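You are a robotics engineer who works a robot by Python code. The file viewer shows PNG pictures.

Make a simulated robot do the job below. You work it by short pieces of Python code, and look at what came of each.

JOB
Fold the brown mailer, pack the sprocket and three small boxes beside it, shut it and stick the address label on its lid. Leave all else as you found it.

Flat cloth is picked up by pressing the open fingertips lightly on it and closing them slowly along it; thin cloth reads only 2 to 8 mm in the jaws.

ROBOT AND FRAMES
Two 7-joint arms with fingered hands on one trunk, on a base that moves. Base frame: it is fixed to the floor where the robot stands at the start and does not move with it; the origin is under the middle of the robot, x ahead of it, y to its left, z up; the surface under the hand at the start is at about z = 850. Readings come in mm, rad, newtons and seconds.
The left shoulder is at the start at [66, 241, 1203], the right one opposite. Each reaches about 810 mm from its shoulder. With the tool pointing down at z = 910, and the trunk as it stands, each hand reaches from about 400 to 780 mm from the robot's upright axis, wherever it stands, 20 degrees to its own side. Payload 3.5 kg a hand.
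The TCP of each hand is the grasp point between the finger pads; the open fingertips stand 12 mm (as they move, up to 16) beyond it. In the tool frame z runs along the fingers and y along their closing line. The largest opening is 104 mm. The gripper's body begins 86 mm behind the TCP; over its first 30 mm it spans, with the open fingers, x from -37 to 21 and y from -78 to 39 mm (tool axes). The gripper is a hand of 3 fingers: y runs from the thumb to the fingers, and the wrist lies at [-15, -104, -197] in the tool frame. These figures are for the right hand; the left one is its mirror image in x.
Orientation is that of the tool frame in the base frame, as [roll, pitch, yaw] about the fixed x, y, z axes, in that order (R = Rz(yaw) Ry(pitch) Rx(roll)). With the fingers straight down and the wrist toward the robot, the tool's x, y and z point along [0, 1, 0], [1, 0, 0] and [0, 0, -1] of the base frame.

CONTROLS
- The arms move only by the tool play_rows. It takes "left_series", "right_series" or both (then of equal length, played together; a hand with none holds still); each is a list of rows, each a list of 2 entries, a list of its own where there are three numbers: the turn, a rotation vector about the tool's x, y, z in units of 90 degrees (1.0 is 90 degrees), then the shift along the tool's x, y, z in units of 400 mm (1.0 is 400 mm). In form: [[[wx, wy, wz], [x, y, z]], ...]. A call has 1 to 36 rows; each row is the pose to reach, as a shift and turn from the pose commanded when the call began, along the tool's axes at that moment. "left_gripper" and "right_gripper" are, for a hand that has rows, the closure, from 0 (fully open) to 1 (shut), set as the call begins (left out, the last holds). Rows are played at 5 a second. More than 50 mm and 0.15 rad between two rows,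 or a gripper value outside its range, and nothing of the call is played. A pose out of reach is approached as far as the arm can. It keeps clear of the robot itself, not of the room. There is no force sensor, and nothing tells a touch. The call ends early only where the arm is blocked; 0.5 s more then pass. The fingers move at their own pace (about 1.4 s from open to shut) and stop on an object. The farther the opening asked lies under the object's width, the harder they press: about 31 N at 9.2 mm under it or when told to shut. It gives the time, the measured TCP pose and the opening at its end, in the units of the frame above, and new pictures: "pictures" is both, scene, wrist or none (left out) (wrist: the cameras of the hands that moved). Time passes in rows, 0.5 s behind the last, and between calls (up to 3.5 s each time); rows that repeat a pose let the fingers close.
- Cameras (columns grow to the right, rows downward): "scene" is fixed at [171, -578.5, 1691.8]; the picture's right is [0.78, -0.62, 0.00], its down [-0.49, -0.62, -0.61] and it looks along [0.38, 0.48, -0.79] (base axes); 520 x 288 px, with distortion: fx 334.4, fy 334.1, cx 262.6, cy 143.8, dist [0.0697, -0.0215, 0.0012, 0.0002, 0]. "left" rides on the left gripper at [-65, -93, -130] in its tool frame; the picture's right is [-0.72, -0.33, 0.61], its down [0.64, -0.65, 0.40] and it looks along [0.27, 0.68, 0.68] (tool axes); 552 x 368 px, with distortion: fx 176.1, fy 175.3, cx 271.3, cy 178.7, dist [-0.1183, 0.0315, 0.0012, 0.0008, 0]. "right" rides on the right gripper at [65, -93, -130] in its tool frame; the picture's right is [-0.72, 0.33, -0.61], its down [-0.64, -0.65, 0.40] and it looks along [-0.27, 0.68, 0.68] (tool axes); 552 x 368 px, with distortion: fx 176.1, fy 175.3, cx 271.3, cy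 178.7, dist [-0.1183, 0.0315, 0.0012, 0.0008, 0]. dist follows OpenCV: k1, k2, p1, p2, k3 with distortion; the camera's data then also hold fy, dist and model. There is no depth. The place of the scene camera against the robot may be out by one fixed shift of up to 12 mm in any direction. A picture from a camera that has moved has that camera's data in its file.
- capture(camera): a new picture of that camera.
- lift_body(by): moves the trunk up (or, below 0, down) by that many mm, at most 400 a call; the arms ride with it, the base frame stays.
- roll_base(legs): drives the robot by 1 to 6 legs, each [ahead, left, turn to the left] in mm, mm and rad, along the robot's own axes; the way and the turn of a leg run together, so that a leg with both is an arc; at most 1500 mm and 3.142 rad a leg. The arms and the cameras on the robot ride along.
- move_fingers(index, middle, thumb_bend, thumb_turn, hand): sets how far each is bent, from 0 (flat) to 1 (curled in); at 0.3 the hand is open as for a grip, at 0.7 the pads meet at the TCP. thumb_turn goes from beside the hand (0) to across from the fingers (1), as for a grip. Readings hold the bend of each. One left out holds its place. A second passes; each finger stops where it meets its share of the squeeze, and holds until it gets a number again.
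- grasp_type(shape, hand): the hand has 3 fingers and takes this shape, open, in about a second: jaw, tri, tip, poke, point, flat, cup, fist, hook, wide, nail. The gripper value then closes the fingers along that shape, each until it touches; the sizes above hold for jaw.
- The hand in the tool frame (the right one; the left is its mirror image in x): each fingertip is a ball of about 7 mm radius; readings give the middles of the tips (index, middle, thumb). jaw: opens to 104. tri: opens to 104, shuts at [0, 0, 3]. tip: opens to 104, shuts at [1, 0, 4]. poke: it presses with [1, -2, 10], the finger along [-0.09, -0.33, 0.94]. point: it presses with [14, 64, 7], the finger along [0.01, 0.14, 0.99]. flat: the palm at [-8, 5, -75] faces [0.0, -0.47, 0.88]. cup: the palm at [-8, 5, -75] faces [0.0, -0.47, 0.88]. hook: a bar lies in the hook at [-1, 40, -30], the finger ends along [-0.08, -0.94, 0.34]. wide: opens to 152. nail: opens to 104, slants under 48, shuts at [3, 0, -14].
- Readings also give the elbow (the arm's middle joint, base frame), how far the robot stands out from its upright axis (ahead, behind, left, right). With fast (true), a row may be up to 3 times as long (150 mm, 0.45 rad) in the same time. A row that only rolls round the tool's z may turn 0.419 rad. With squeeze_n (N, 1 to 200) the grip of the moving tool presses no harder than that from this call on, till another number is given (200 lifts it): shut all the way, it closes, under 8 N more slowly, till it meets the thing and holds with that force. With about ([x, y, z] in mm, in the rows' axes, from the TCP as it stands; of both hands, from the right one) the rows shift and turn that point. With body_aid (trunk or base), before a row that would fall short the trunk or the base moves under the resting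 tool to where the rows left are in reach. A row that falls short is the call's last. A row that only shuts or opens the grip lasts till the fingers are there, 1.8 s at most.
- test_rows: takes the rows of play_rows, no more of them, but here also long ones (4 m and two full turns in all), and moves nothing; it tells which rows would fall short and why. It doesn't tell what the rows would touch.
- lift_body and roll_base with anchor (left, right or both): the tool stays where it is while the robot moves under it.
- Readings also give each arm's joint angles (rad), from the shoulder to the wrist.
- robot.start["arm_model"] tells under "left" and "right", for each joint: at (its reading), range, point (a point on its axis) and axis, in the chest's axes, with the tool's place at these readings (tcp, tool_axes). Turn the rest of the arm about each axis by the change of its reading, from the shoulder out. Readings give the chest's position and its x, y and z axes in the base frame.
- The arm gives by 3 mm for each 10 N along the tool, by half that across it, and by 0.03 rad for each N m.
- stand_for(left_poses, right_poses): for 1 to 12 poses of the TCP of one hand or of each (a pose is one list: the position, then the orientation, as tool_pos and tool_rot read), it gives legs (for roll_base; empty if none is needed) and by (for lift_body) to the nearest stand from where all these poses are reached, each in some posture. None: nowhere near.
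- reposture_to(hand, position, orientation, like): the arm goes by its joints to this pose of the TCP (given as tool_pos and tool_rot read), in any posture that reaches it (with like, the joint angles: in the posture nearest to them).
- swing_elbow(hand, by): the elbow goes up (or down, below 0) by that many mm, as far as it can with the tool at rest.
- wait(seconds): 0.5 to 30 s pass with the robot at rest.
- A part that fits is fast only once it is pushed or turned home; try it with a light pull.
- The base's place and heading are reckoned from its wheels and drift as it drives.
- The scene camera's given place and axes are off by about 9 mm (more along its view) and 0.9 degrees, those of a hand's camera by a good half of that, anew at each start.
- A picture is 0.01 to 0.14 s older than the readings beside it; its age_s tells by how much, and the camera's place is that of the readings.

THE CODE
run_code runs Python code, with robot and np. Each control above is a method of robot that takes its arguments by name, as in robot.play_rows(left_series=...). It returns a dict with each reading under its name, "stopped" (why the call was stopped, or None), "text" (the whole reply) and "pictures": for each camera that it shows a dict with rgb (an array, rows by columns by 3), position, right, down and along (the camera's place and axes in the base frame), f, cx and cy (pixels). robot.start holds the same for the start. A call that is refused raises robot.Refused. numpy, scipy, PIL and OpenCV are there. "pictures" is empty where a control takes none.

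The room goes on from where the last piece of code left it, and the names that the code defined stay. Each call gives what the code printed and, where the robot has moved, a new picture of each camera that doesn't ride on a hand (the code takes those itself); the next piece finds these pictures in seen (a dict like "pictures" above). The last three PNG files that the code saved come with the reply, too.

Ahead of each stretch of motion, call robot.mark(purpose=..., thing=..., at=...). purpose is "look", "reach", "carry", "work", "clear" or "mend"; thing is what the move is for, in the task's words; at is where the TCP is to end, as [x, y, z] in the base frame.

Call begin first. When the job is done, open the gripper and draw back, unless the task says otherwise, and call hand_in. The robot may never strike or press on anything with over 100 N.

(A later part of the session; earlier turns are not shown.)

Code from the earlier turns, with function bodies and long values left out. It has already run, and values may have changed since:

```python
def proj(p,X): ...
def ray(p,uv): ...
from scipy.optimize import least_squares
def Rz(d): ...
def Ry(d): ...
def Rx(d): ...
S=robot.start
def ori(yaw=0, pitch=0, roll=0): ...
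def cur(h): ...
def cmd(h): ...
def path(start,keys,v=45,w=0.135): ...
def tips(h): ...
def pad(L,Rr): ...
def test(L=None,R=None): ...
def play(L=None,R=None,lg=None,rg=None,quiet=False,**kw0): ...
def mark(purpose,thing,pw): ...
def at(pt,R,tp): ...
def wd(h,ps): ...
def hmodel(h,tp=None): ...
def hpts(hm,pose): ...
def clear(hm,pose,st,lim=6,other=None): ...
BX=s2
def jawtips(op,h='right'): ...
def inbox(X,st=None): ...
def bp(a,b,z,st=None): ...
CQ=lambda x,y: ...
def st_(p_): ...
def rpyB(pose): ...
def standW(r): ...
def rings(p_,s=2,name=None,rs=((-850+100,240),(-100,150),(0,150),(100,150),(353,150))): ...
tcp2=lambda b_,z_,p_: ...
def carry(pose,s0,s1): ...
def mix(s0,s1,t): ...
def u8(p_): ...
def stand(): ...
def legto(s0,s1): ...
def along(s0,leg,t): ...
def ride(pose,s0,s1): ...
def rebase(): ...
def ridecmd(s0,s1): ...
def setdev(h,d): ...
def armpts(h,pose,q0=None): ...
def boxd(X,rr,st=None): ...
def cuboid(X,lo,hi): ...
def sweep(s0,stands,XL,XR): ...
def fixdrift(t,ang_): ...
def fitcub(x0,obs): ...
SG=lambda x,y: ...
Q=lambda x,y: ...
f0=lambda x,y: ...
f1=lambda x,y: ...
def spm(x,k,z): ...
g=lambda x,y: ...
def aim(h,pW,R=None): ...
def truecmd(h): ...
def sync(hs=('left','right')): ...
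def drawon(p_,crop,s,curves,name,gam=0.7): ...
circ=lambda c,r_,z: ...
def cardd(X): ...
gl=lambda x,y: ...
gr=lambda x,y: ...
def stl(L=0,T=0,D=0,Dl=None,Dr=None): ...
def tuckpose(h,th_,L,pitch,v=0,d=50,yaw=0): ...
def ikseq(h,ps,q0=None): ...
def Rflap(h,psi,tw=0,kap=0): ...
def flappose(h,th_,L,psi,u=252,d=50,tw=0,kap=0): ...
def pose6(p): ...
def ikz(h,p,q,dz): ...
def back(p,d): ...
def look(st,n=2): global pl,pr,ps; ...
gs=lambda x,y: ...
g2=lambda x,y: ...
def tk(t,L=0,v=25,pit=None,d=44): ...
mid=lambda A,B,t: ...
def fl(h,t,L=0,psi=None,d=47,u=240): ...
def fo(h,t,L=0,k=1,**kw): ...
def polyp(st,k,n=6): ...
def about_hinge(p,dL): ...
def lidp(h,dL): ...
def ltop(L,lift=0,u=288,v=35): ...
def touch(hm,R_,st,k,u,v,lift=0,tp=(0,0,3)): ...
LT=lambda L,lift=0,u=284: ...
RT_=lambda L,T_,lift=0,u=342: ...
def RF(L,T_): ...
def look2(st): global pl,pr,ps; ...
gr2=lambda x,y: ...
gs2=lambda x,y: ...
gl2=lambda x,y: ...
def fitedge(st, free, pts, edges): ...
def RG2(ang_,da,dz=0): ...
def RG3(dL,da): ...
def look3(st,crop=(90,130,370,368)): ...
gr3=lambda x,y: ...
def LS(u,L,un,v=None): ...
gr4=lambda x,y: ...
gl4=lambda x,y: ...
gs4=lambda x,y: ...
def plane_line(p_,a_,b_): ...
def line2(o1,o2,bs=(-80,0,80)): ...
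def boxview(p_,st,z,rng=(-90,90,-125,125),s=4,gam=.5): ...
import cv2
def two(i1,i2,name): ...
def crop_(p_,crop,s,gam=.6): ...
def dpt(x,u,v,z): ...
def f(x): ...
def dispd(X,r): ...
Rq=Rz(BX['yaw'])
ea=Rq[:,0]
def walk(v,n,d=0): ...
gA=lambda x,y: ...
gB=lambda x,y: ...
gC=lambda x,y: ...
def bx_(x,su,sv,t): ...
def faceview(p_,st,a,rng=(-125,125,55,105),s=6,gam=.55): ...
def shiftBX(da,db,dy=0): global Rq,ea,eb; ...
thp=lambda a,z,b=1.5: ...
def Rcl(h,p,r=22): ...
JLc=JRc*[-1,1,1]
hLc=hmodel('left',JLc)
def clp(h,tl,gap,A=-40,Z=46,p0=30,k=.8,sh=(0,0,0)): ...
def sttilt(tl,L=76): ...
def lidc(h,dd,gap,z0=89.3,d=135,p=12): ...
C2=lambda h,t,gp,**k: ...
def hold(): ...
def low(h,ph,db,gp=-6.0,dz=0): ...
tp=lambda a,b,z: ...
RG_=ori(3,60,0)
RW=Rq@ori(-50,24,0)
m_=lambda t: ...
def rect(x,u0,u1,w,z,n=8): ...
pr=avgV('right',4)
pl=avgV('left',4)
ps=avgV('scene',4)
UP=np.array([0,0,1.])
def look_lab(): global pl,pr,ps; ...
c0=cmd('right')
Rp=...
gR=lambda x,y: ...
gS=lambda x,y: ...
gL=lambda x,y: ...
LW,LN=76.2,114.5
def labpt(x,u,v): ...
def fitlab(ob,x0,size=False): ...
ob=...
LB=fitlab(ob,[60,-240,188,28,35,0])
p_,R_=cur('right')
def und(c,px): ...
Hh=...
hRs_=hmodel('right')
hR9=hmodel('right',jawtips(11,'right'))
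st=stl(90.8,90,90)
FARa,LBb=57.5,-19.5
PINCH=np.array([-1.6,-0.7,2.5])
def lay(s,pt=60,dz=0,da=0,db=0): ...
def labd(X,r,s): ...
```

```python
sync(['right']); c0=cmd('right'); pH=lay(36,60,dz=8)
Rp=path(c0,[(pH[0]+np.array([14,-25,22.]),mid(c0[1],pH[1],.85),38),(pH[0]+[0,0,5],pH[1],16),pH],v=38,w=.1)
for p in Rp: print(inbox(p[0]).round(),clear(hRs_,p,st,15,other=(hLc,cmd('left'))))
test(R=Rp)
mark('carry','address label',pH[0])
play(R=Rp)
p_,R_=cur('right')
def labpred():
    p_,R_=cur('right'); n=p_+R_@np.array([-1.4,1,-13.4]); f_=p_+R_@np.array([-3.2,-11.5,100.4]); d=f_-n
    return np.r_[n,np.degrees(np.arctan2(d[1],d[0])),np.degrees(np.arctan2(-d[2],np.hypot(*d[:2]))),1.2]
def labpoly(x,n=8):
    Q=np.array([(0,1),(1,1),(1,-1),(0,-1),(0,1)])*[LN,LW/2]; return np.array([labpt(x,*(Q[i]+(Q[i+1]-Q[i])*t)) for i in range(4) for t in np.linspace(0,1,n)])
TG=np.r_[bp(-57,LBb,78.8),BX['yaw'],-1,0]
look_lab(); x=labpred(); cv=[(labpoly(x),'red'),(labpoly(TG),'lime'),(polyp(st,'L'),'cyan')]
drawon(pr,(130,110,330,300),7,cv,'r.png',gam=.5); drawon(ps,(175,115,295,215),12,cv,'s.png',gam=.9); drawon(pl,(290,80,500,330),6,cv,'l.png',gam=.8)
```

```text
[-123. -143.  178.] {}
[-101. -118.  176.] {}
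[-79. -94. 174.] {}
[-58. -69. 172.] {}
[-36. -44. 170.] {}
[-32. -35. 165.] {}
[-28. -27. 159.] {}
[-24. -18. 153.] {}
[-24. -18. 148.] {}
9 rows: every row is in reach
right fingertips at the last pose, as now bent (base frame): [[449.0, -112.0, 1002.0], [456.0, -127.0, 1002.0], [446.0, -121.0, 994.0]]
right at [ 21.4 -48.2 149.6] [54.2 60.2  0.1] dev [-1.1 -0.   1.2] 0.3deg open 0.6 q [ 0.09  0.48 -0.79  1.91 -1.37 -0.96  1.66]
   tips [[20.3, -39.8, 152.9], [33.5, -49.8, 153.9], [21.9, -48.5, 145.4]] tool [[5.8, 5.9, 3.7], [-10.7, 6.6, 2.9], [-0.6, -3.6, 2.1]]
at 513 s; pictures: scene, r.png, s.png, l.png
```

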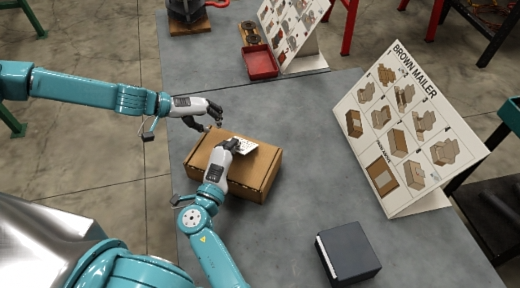

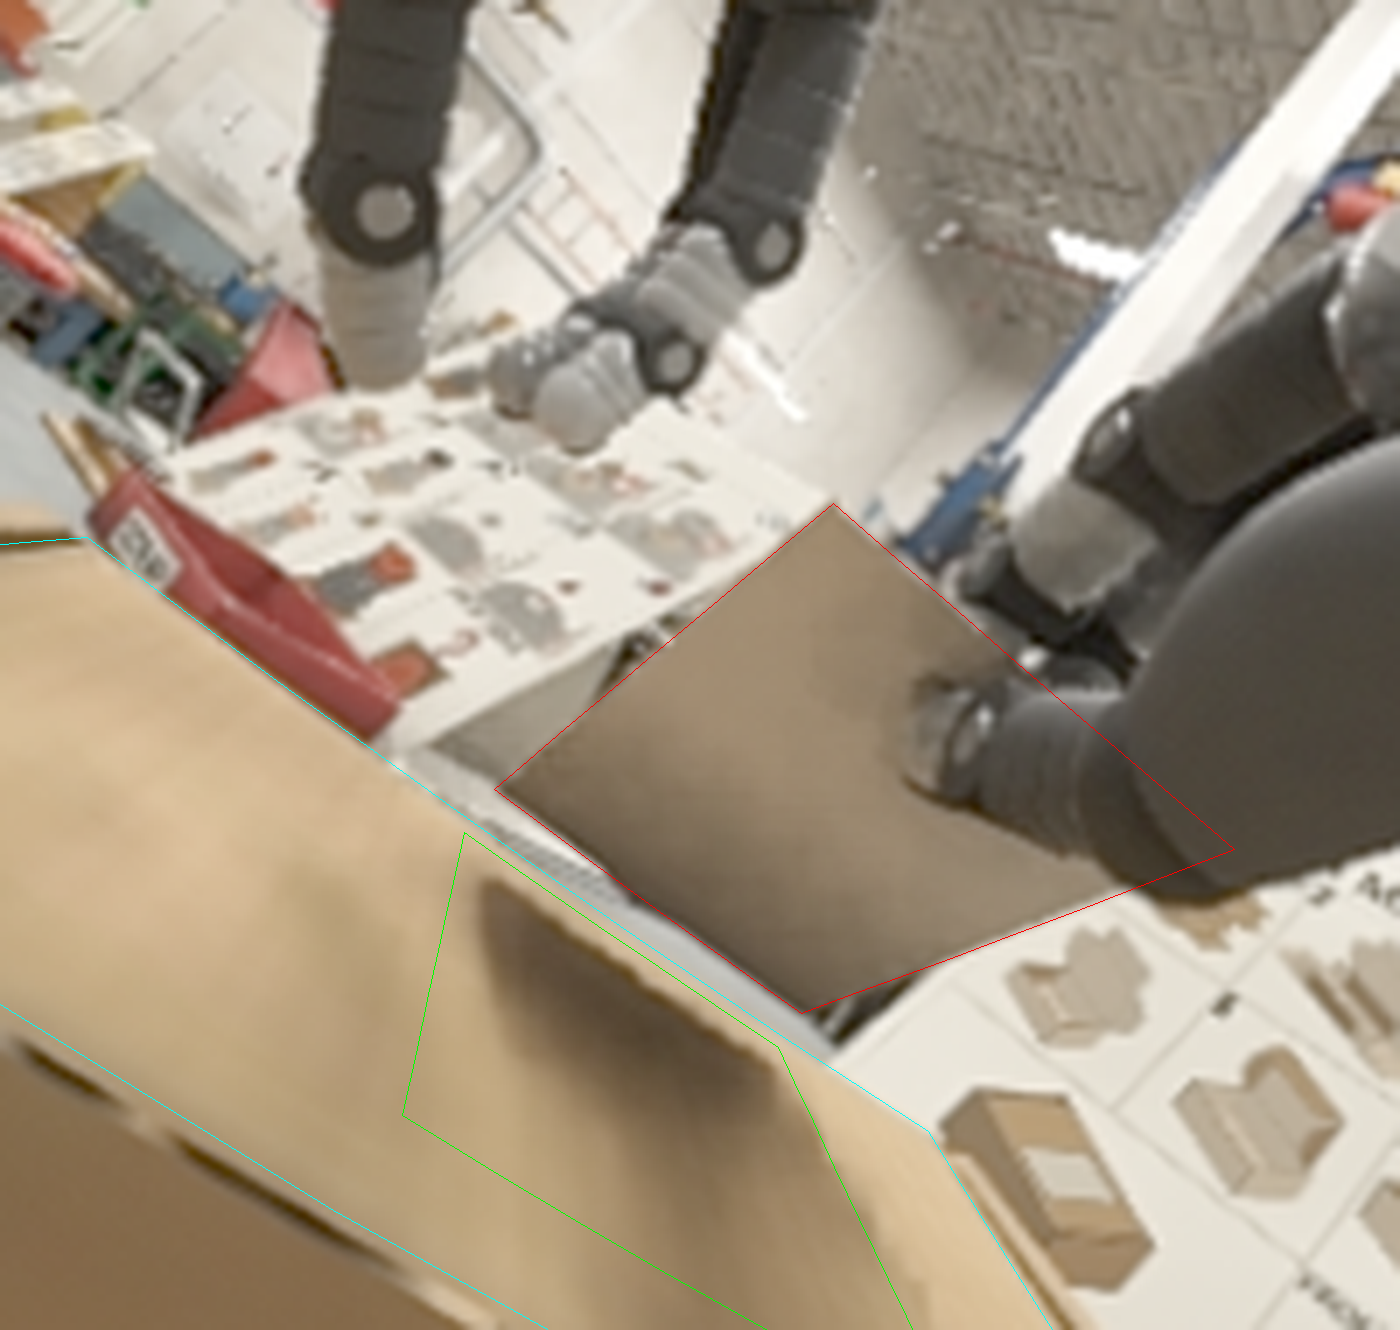

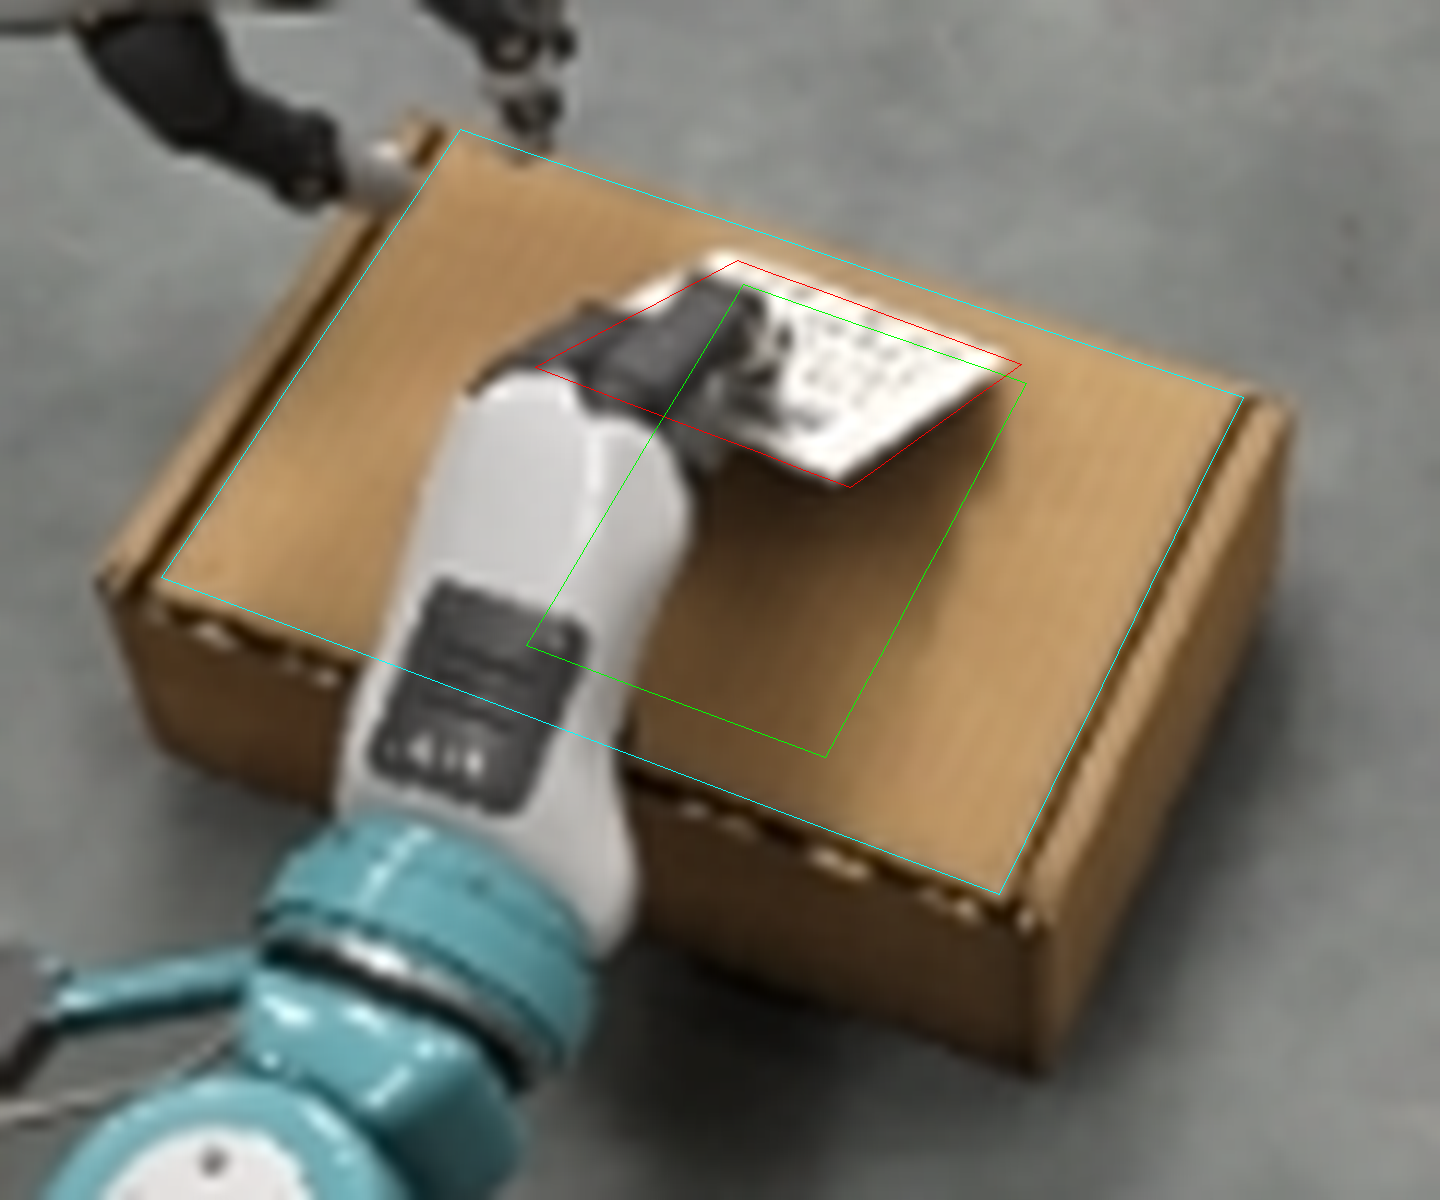

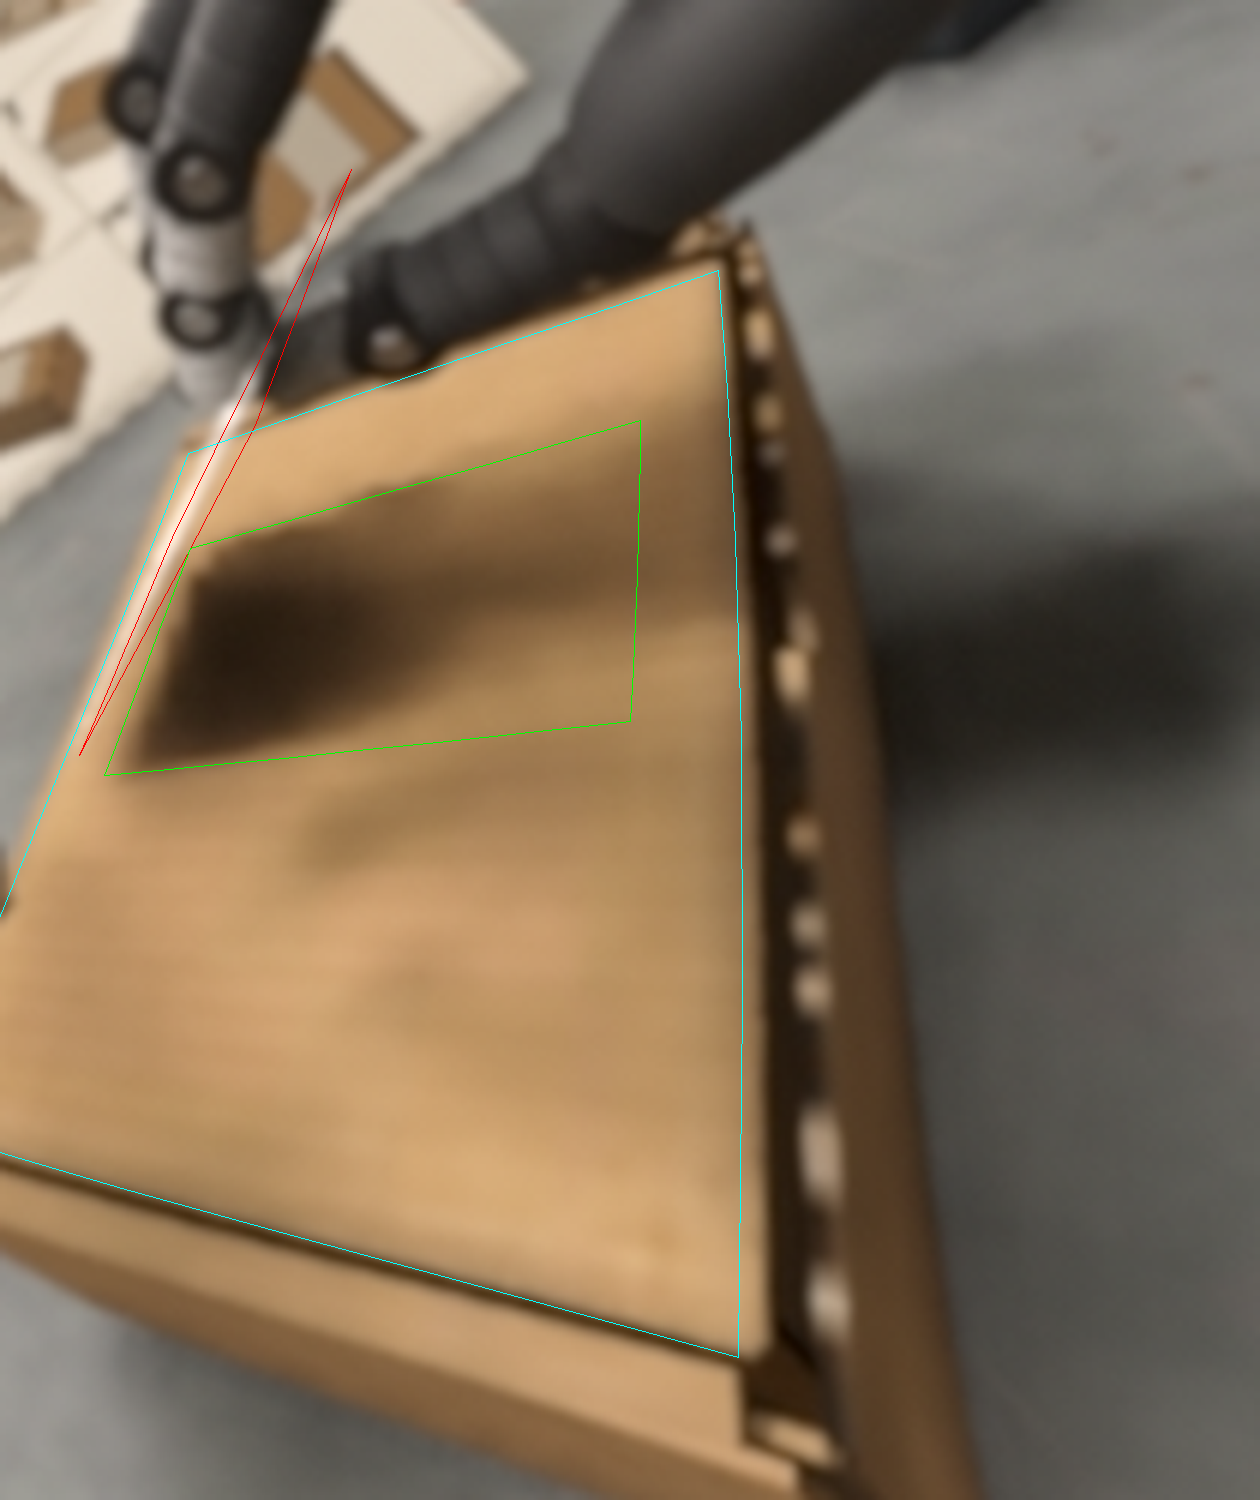

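```python
Rp=[lay(36,60,dz=2.5,db=-.5),lay(36,60,dz=-1,db=-.5)]+[lay(s,60-4*(36-s)/22,dz=-1,db=-.5) for s in (32.5,28.5,24.5,20.5,17,14.5)]
sync(['left']); cl=cmd('left'); thL=np.array(S['left_fingertips'][2])
lt_=lambda a,b,z,R=RW: at(bp(a,b,z),R,thL)
Lp=[cl]*2+path(cl,[lt_(30,40,135),lt_(46,-10,116),lt_(46.5,-18,104)],v=28)
L2,R2=pad(Lp,Rp)
for a_,b_ in zip(L2,R2):
    s=np.degrees(np.arcsin((b_[0][2]-2-80.6)/98.5)); print(inbox(a_[0]).round(),clear(hLc,a_,st,5,other=(hRs_,b_)),labd(hpts(hLc,a_),hLc[2],min(s,36)).min().round())
test(L=Lp,R=Rp)
```

```text
[ 20.  69. 150.] {} 46.0
[ 20.  69. 150.] {} 46.0
[ 30.  49. 148.] {} 43.0
[ 40.  30. 145.] {} 34.0
[ 48.   5. 135.] {} 26.0
[ 56. -20. 126.] {} 22.0
[ 56. -28. 114.] {} 12.0
[ 56. -28. 114.] {} 13.0
8 rows: every row is in reach
left fingertips at the last pose, as now bent (base frame): [[534.0, -102.0, 966.0], [541.0, -86.0, 966.0], [507.0, -86.0, 953.0]]
right fingertips at the last pose, as now bent (base frame): [[436.0, -120.0, 959.0], [443.0, -135.0, 960.0], [432.0, -129.0, 952.0]]
at 513 s; pictures: scene
```

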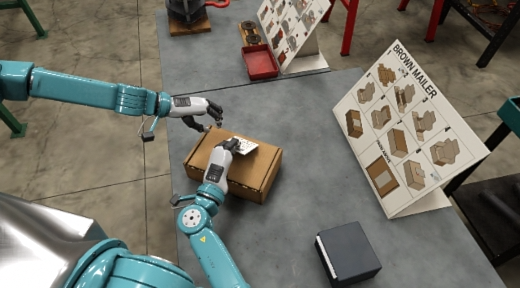

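```python
mark('carry','address label',Rp[-1][0])
play(L=Lp,R=Rp)
print(inbox(tips('left')[2]).round(1),[inbox(t_).round(1) for t_ in tips('right')])
x=np.r_[bp(FARa-LN*np.cos(np.radians(14.5)),LBb,80.6+LN*np.sin(np.radians(14.5))),BX['yaw'],14.5,0]
look_lab(); cv=[(labpoly(x),'red'),(labpoly(TG),'lime'),(polyp(st,'L'),'cyan')]
drawon(pr,(130,110,330,300),7,cv,'r.png',gam=.5); drawon(ps,(175,115,295,215),12,cv,'s.png',gam=.9); drawon(pl,(220,90,470,330),6,cv,'l.png',gam=.8)
```

```text
left at [ 79.9  11.7 110. ] [ 3.1 24.1 -0.1] dev [ 0.8  1.6 -3.8] 0.1deg open 20.2 q [ 1.41 -0.23 -2.18  0.74  0.82  0.04  1.02]
   tips [[96.1, 6.2, 112.0], [96.5, 24.0, 112.9], [65.7, 9.8, 100.1]] tool [[-6.3, 15.3, 4.7], [11.4, 16.9, 4.4], [-1.1, -17.0, 3.2]]
right at [ 12.  -59.3 105.4] [54.3 56.2  0.2] dev [-1.5  1.6 -0.8] 0.2deg open 1.9 q [ 0.05  0.47 -0.81  1.83 -1.39 -0.95  1.73]
   tips [[10.7, -51.1, 108.2], [24.3, -60.6, 109.2], [11.3, -60.8, 99.4]] tool [[5.9, 5.6, 3.4], [-10.7, 6.6, 2.9], [-0.3, -5.9, 2.0]]
[ 48.3 -17.7 100.1] [array([-33.4, -10.2, 108.2]), array([-32.9, -26.8, 109.2]), array([-40.8, -16.6,  99.4])]
at 515 s; pictures: scene, r.png, s.png, l.png
```

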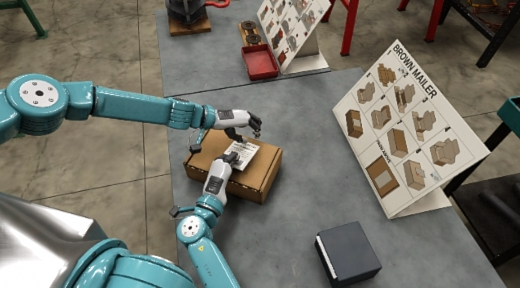

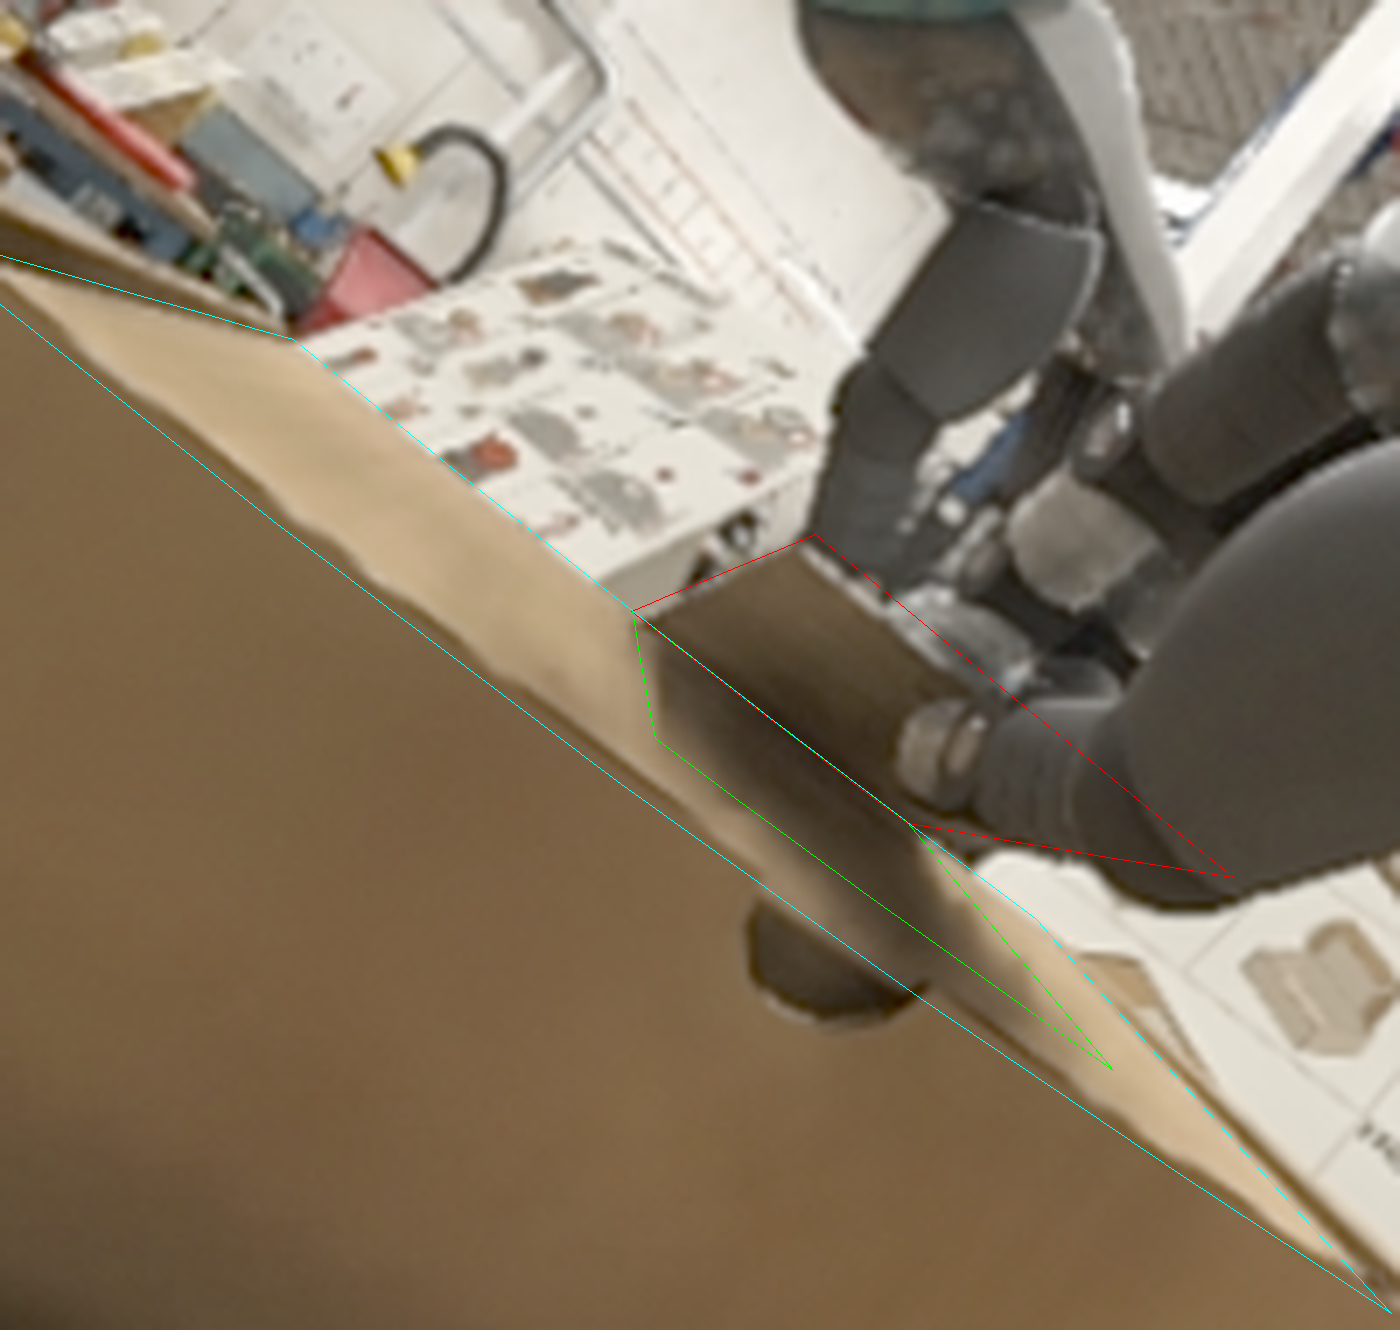

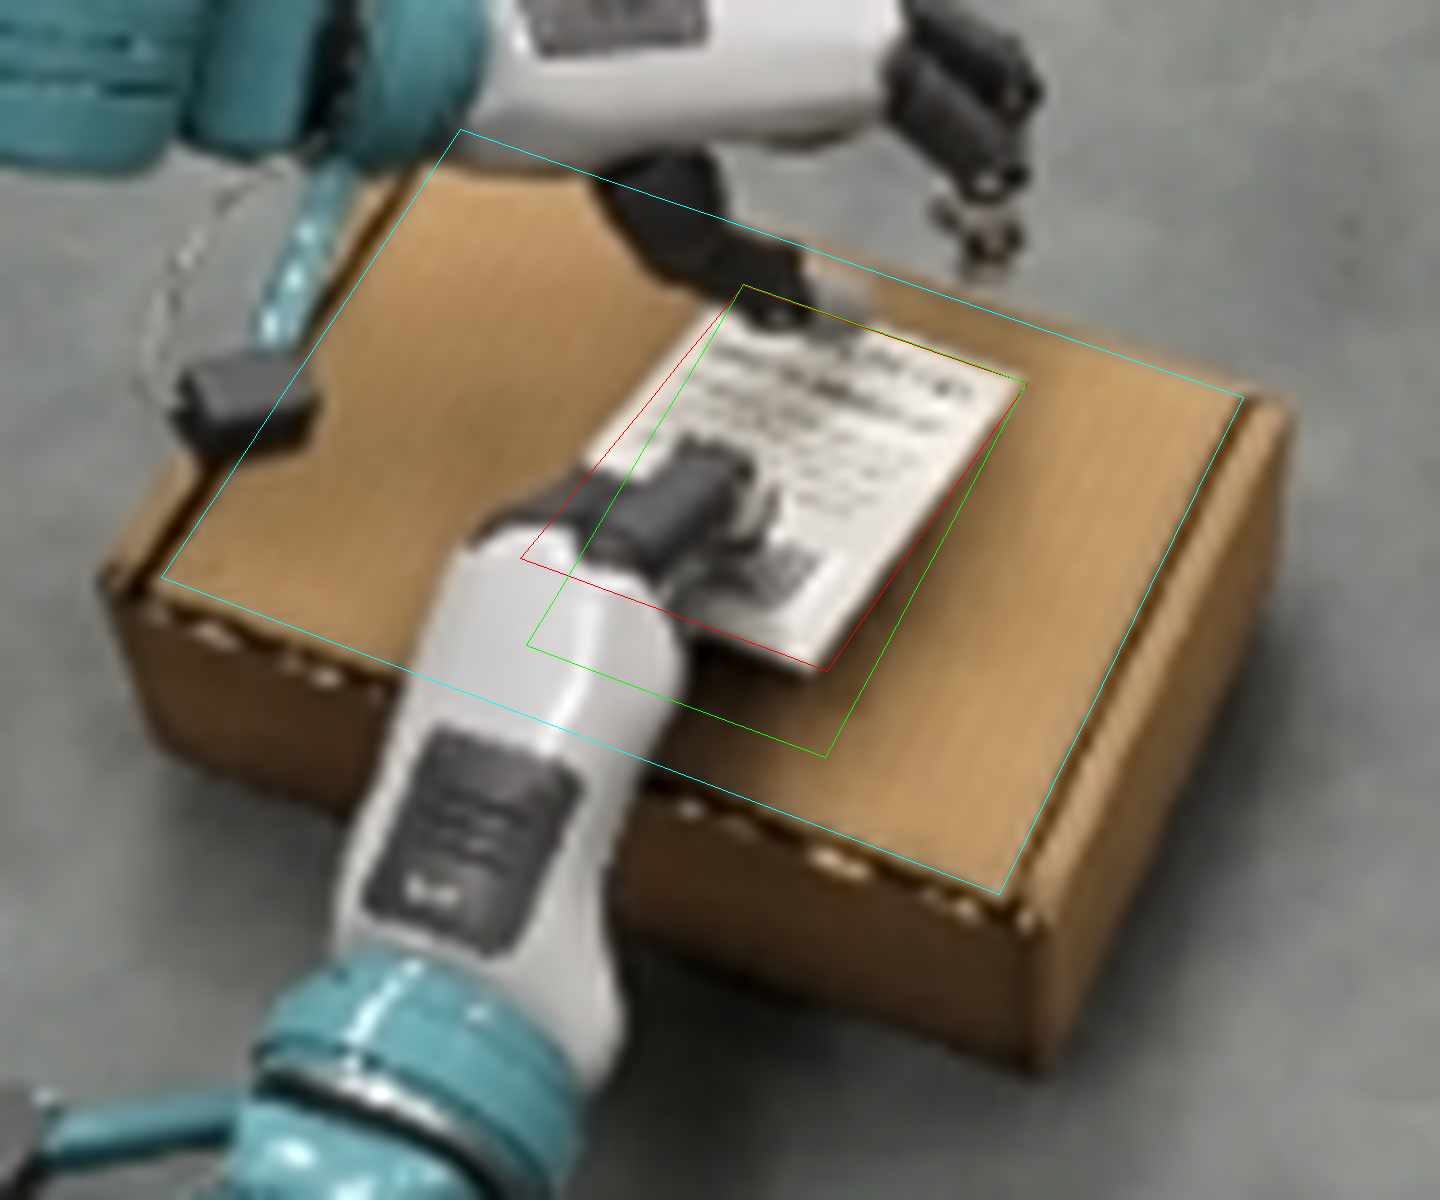

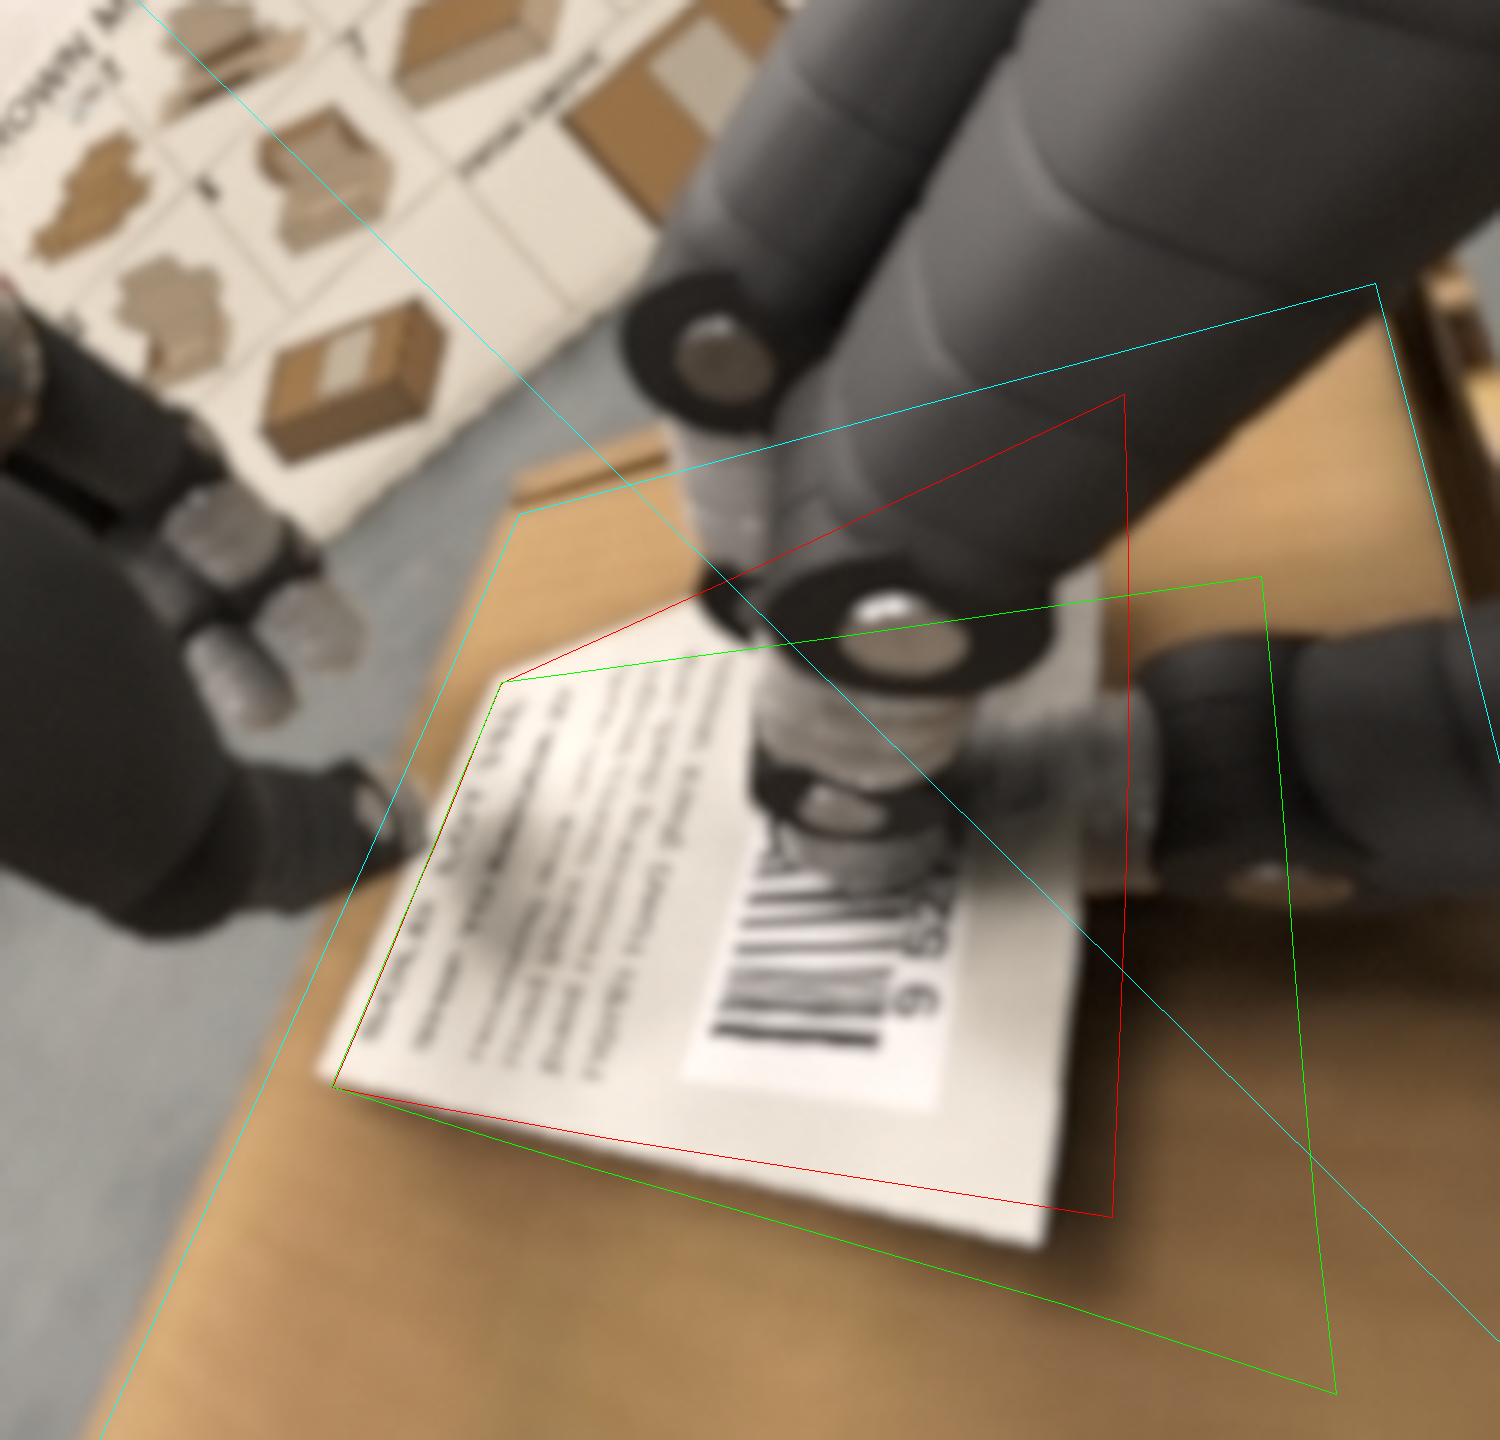

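```python
Lp=[lt_(45.5,-18,z) for z in (97,92,88.5)]
mark('work','address label',Lp[-1][0]); play(L=Lp)
zt=inbox(tips('left')[2]); print(zt.round(1))
if zt[2]<94:
    c0=cmd('right')
    Rp=[(c0[0]+dz*UP-da*ea,c0[1]) for da,dz in ((0,0),(0,1),(3,1),(10,0),(18,-1),(30,0),(50,6),(75,16))]
    mark('clear','address label',Rp[-1][0]); play(R=Rp,rg=0.87)
look_lab(); cv=[(labpoly(TG),'lime'),(polyp(st,'L'),'cyan')]
drawon(pr,(130,110,330,300),7,cv,'r.png',gam=.5); drawon(ps,(175,115,295,215),12,cv,'s.png',gam=.9); drawon(pl,(220,70,470,330),6,cv,'l.png',gam=.8); print(inbox(tips('left')[2]).round(1))
```

```text
left at [78.7 11.4 99.2] [ 3.2 24.1  0.1] dev [0.2 2.1 0.9] 0.1deg open 20.1 q [ 1.38 -0.24 -2.18  0.7   0.81  0.06  1.01]
   tips [[94.9, 6.0, 101.2], [95.3, 23.7, 102.1], [67.6, 11.3, 91.9]] tool [[-6.3, 15.3, 4.7], [11.4, 16.9, 4.4], [0.5, -13.1, 2.1]]
[ 50.6 -18.3  91.9]
right at [ -32.4 -122.2  121.4] [54.3 56.2  0.2] dev [-0.9 -1.3 -0.8] 0.2deg open 13.2 q [-0.12  0.54 -0.87  2.04 -1.48 -1.07  1.68]
   tips [[-31.7, -110.2, 130.6], [-17.3, -119.8, 130.8], [-35.4, -127.2, 108.0]] tool [[6.5, 13.3, 3.3], [-10.8, 13.8, 3.7], [-0.5, -14.4, 2.6]]
[ 45.4 -14.6  89.8]
at 519 s; pictures: scene, r.png, s.png, l.png
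```

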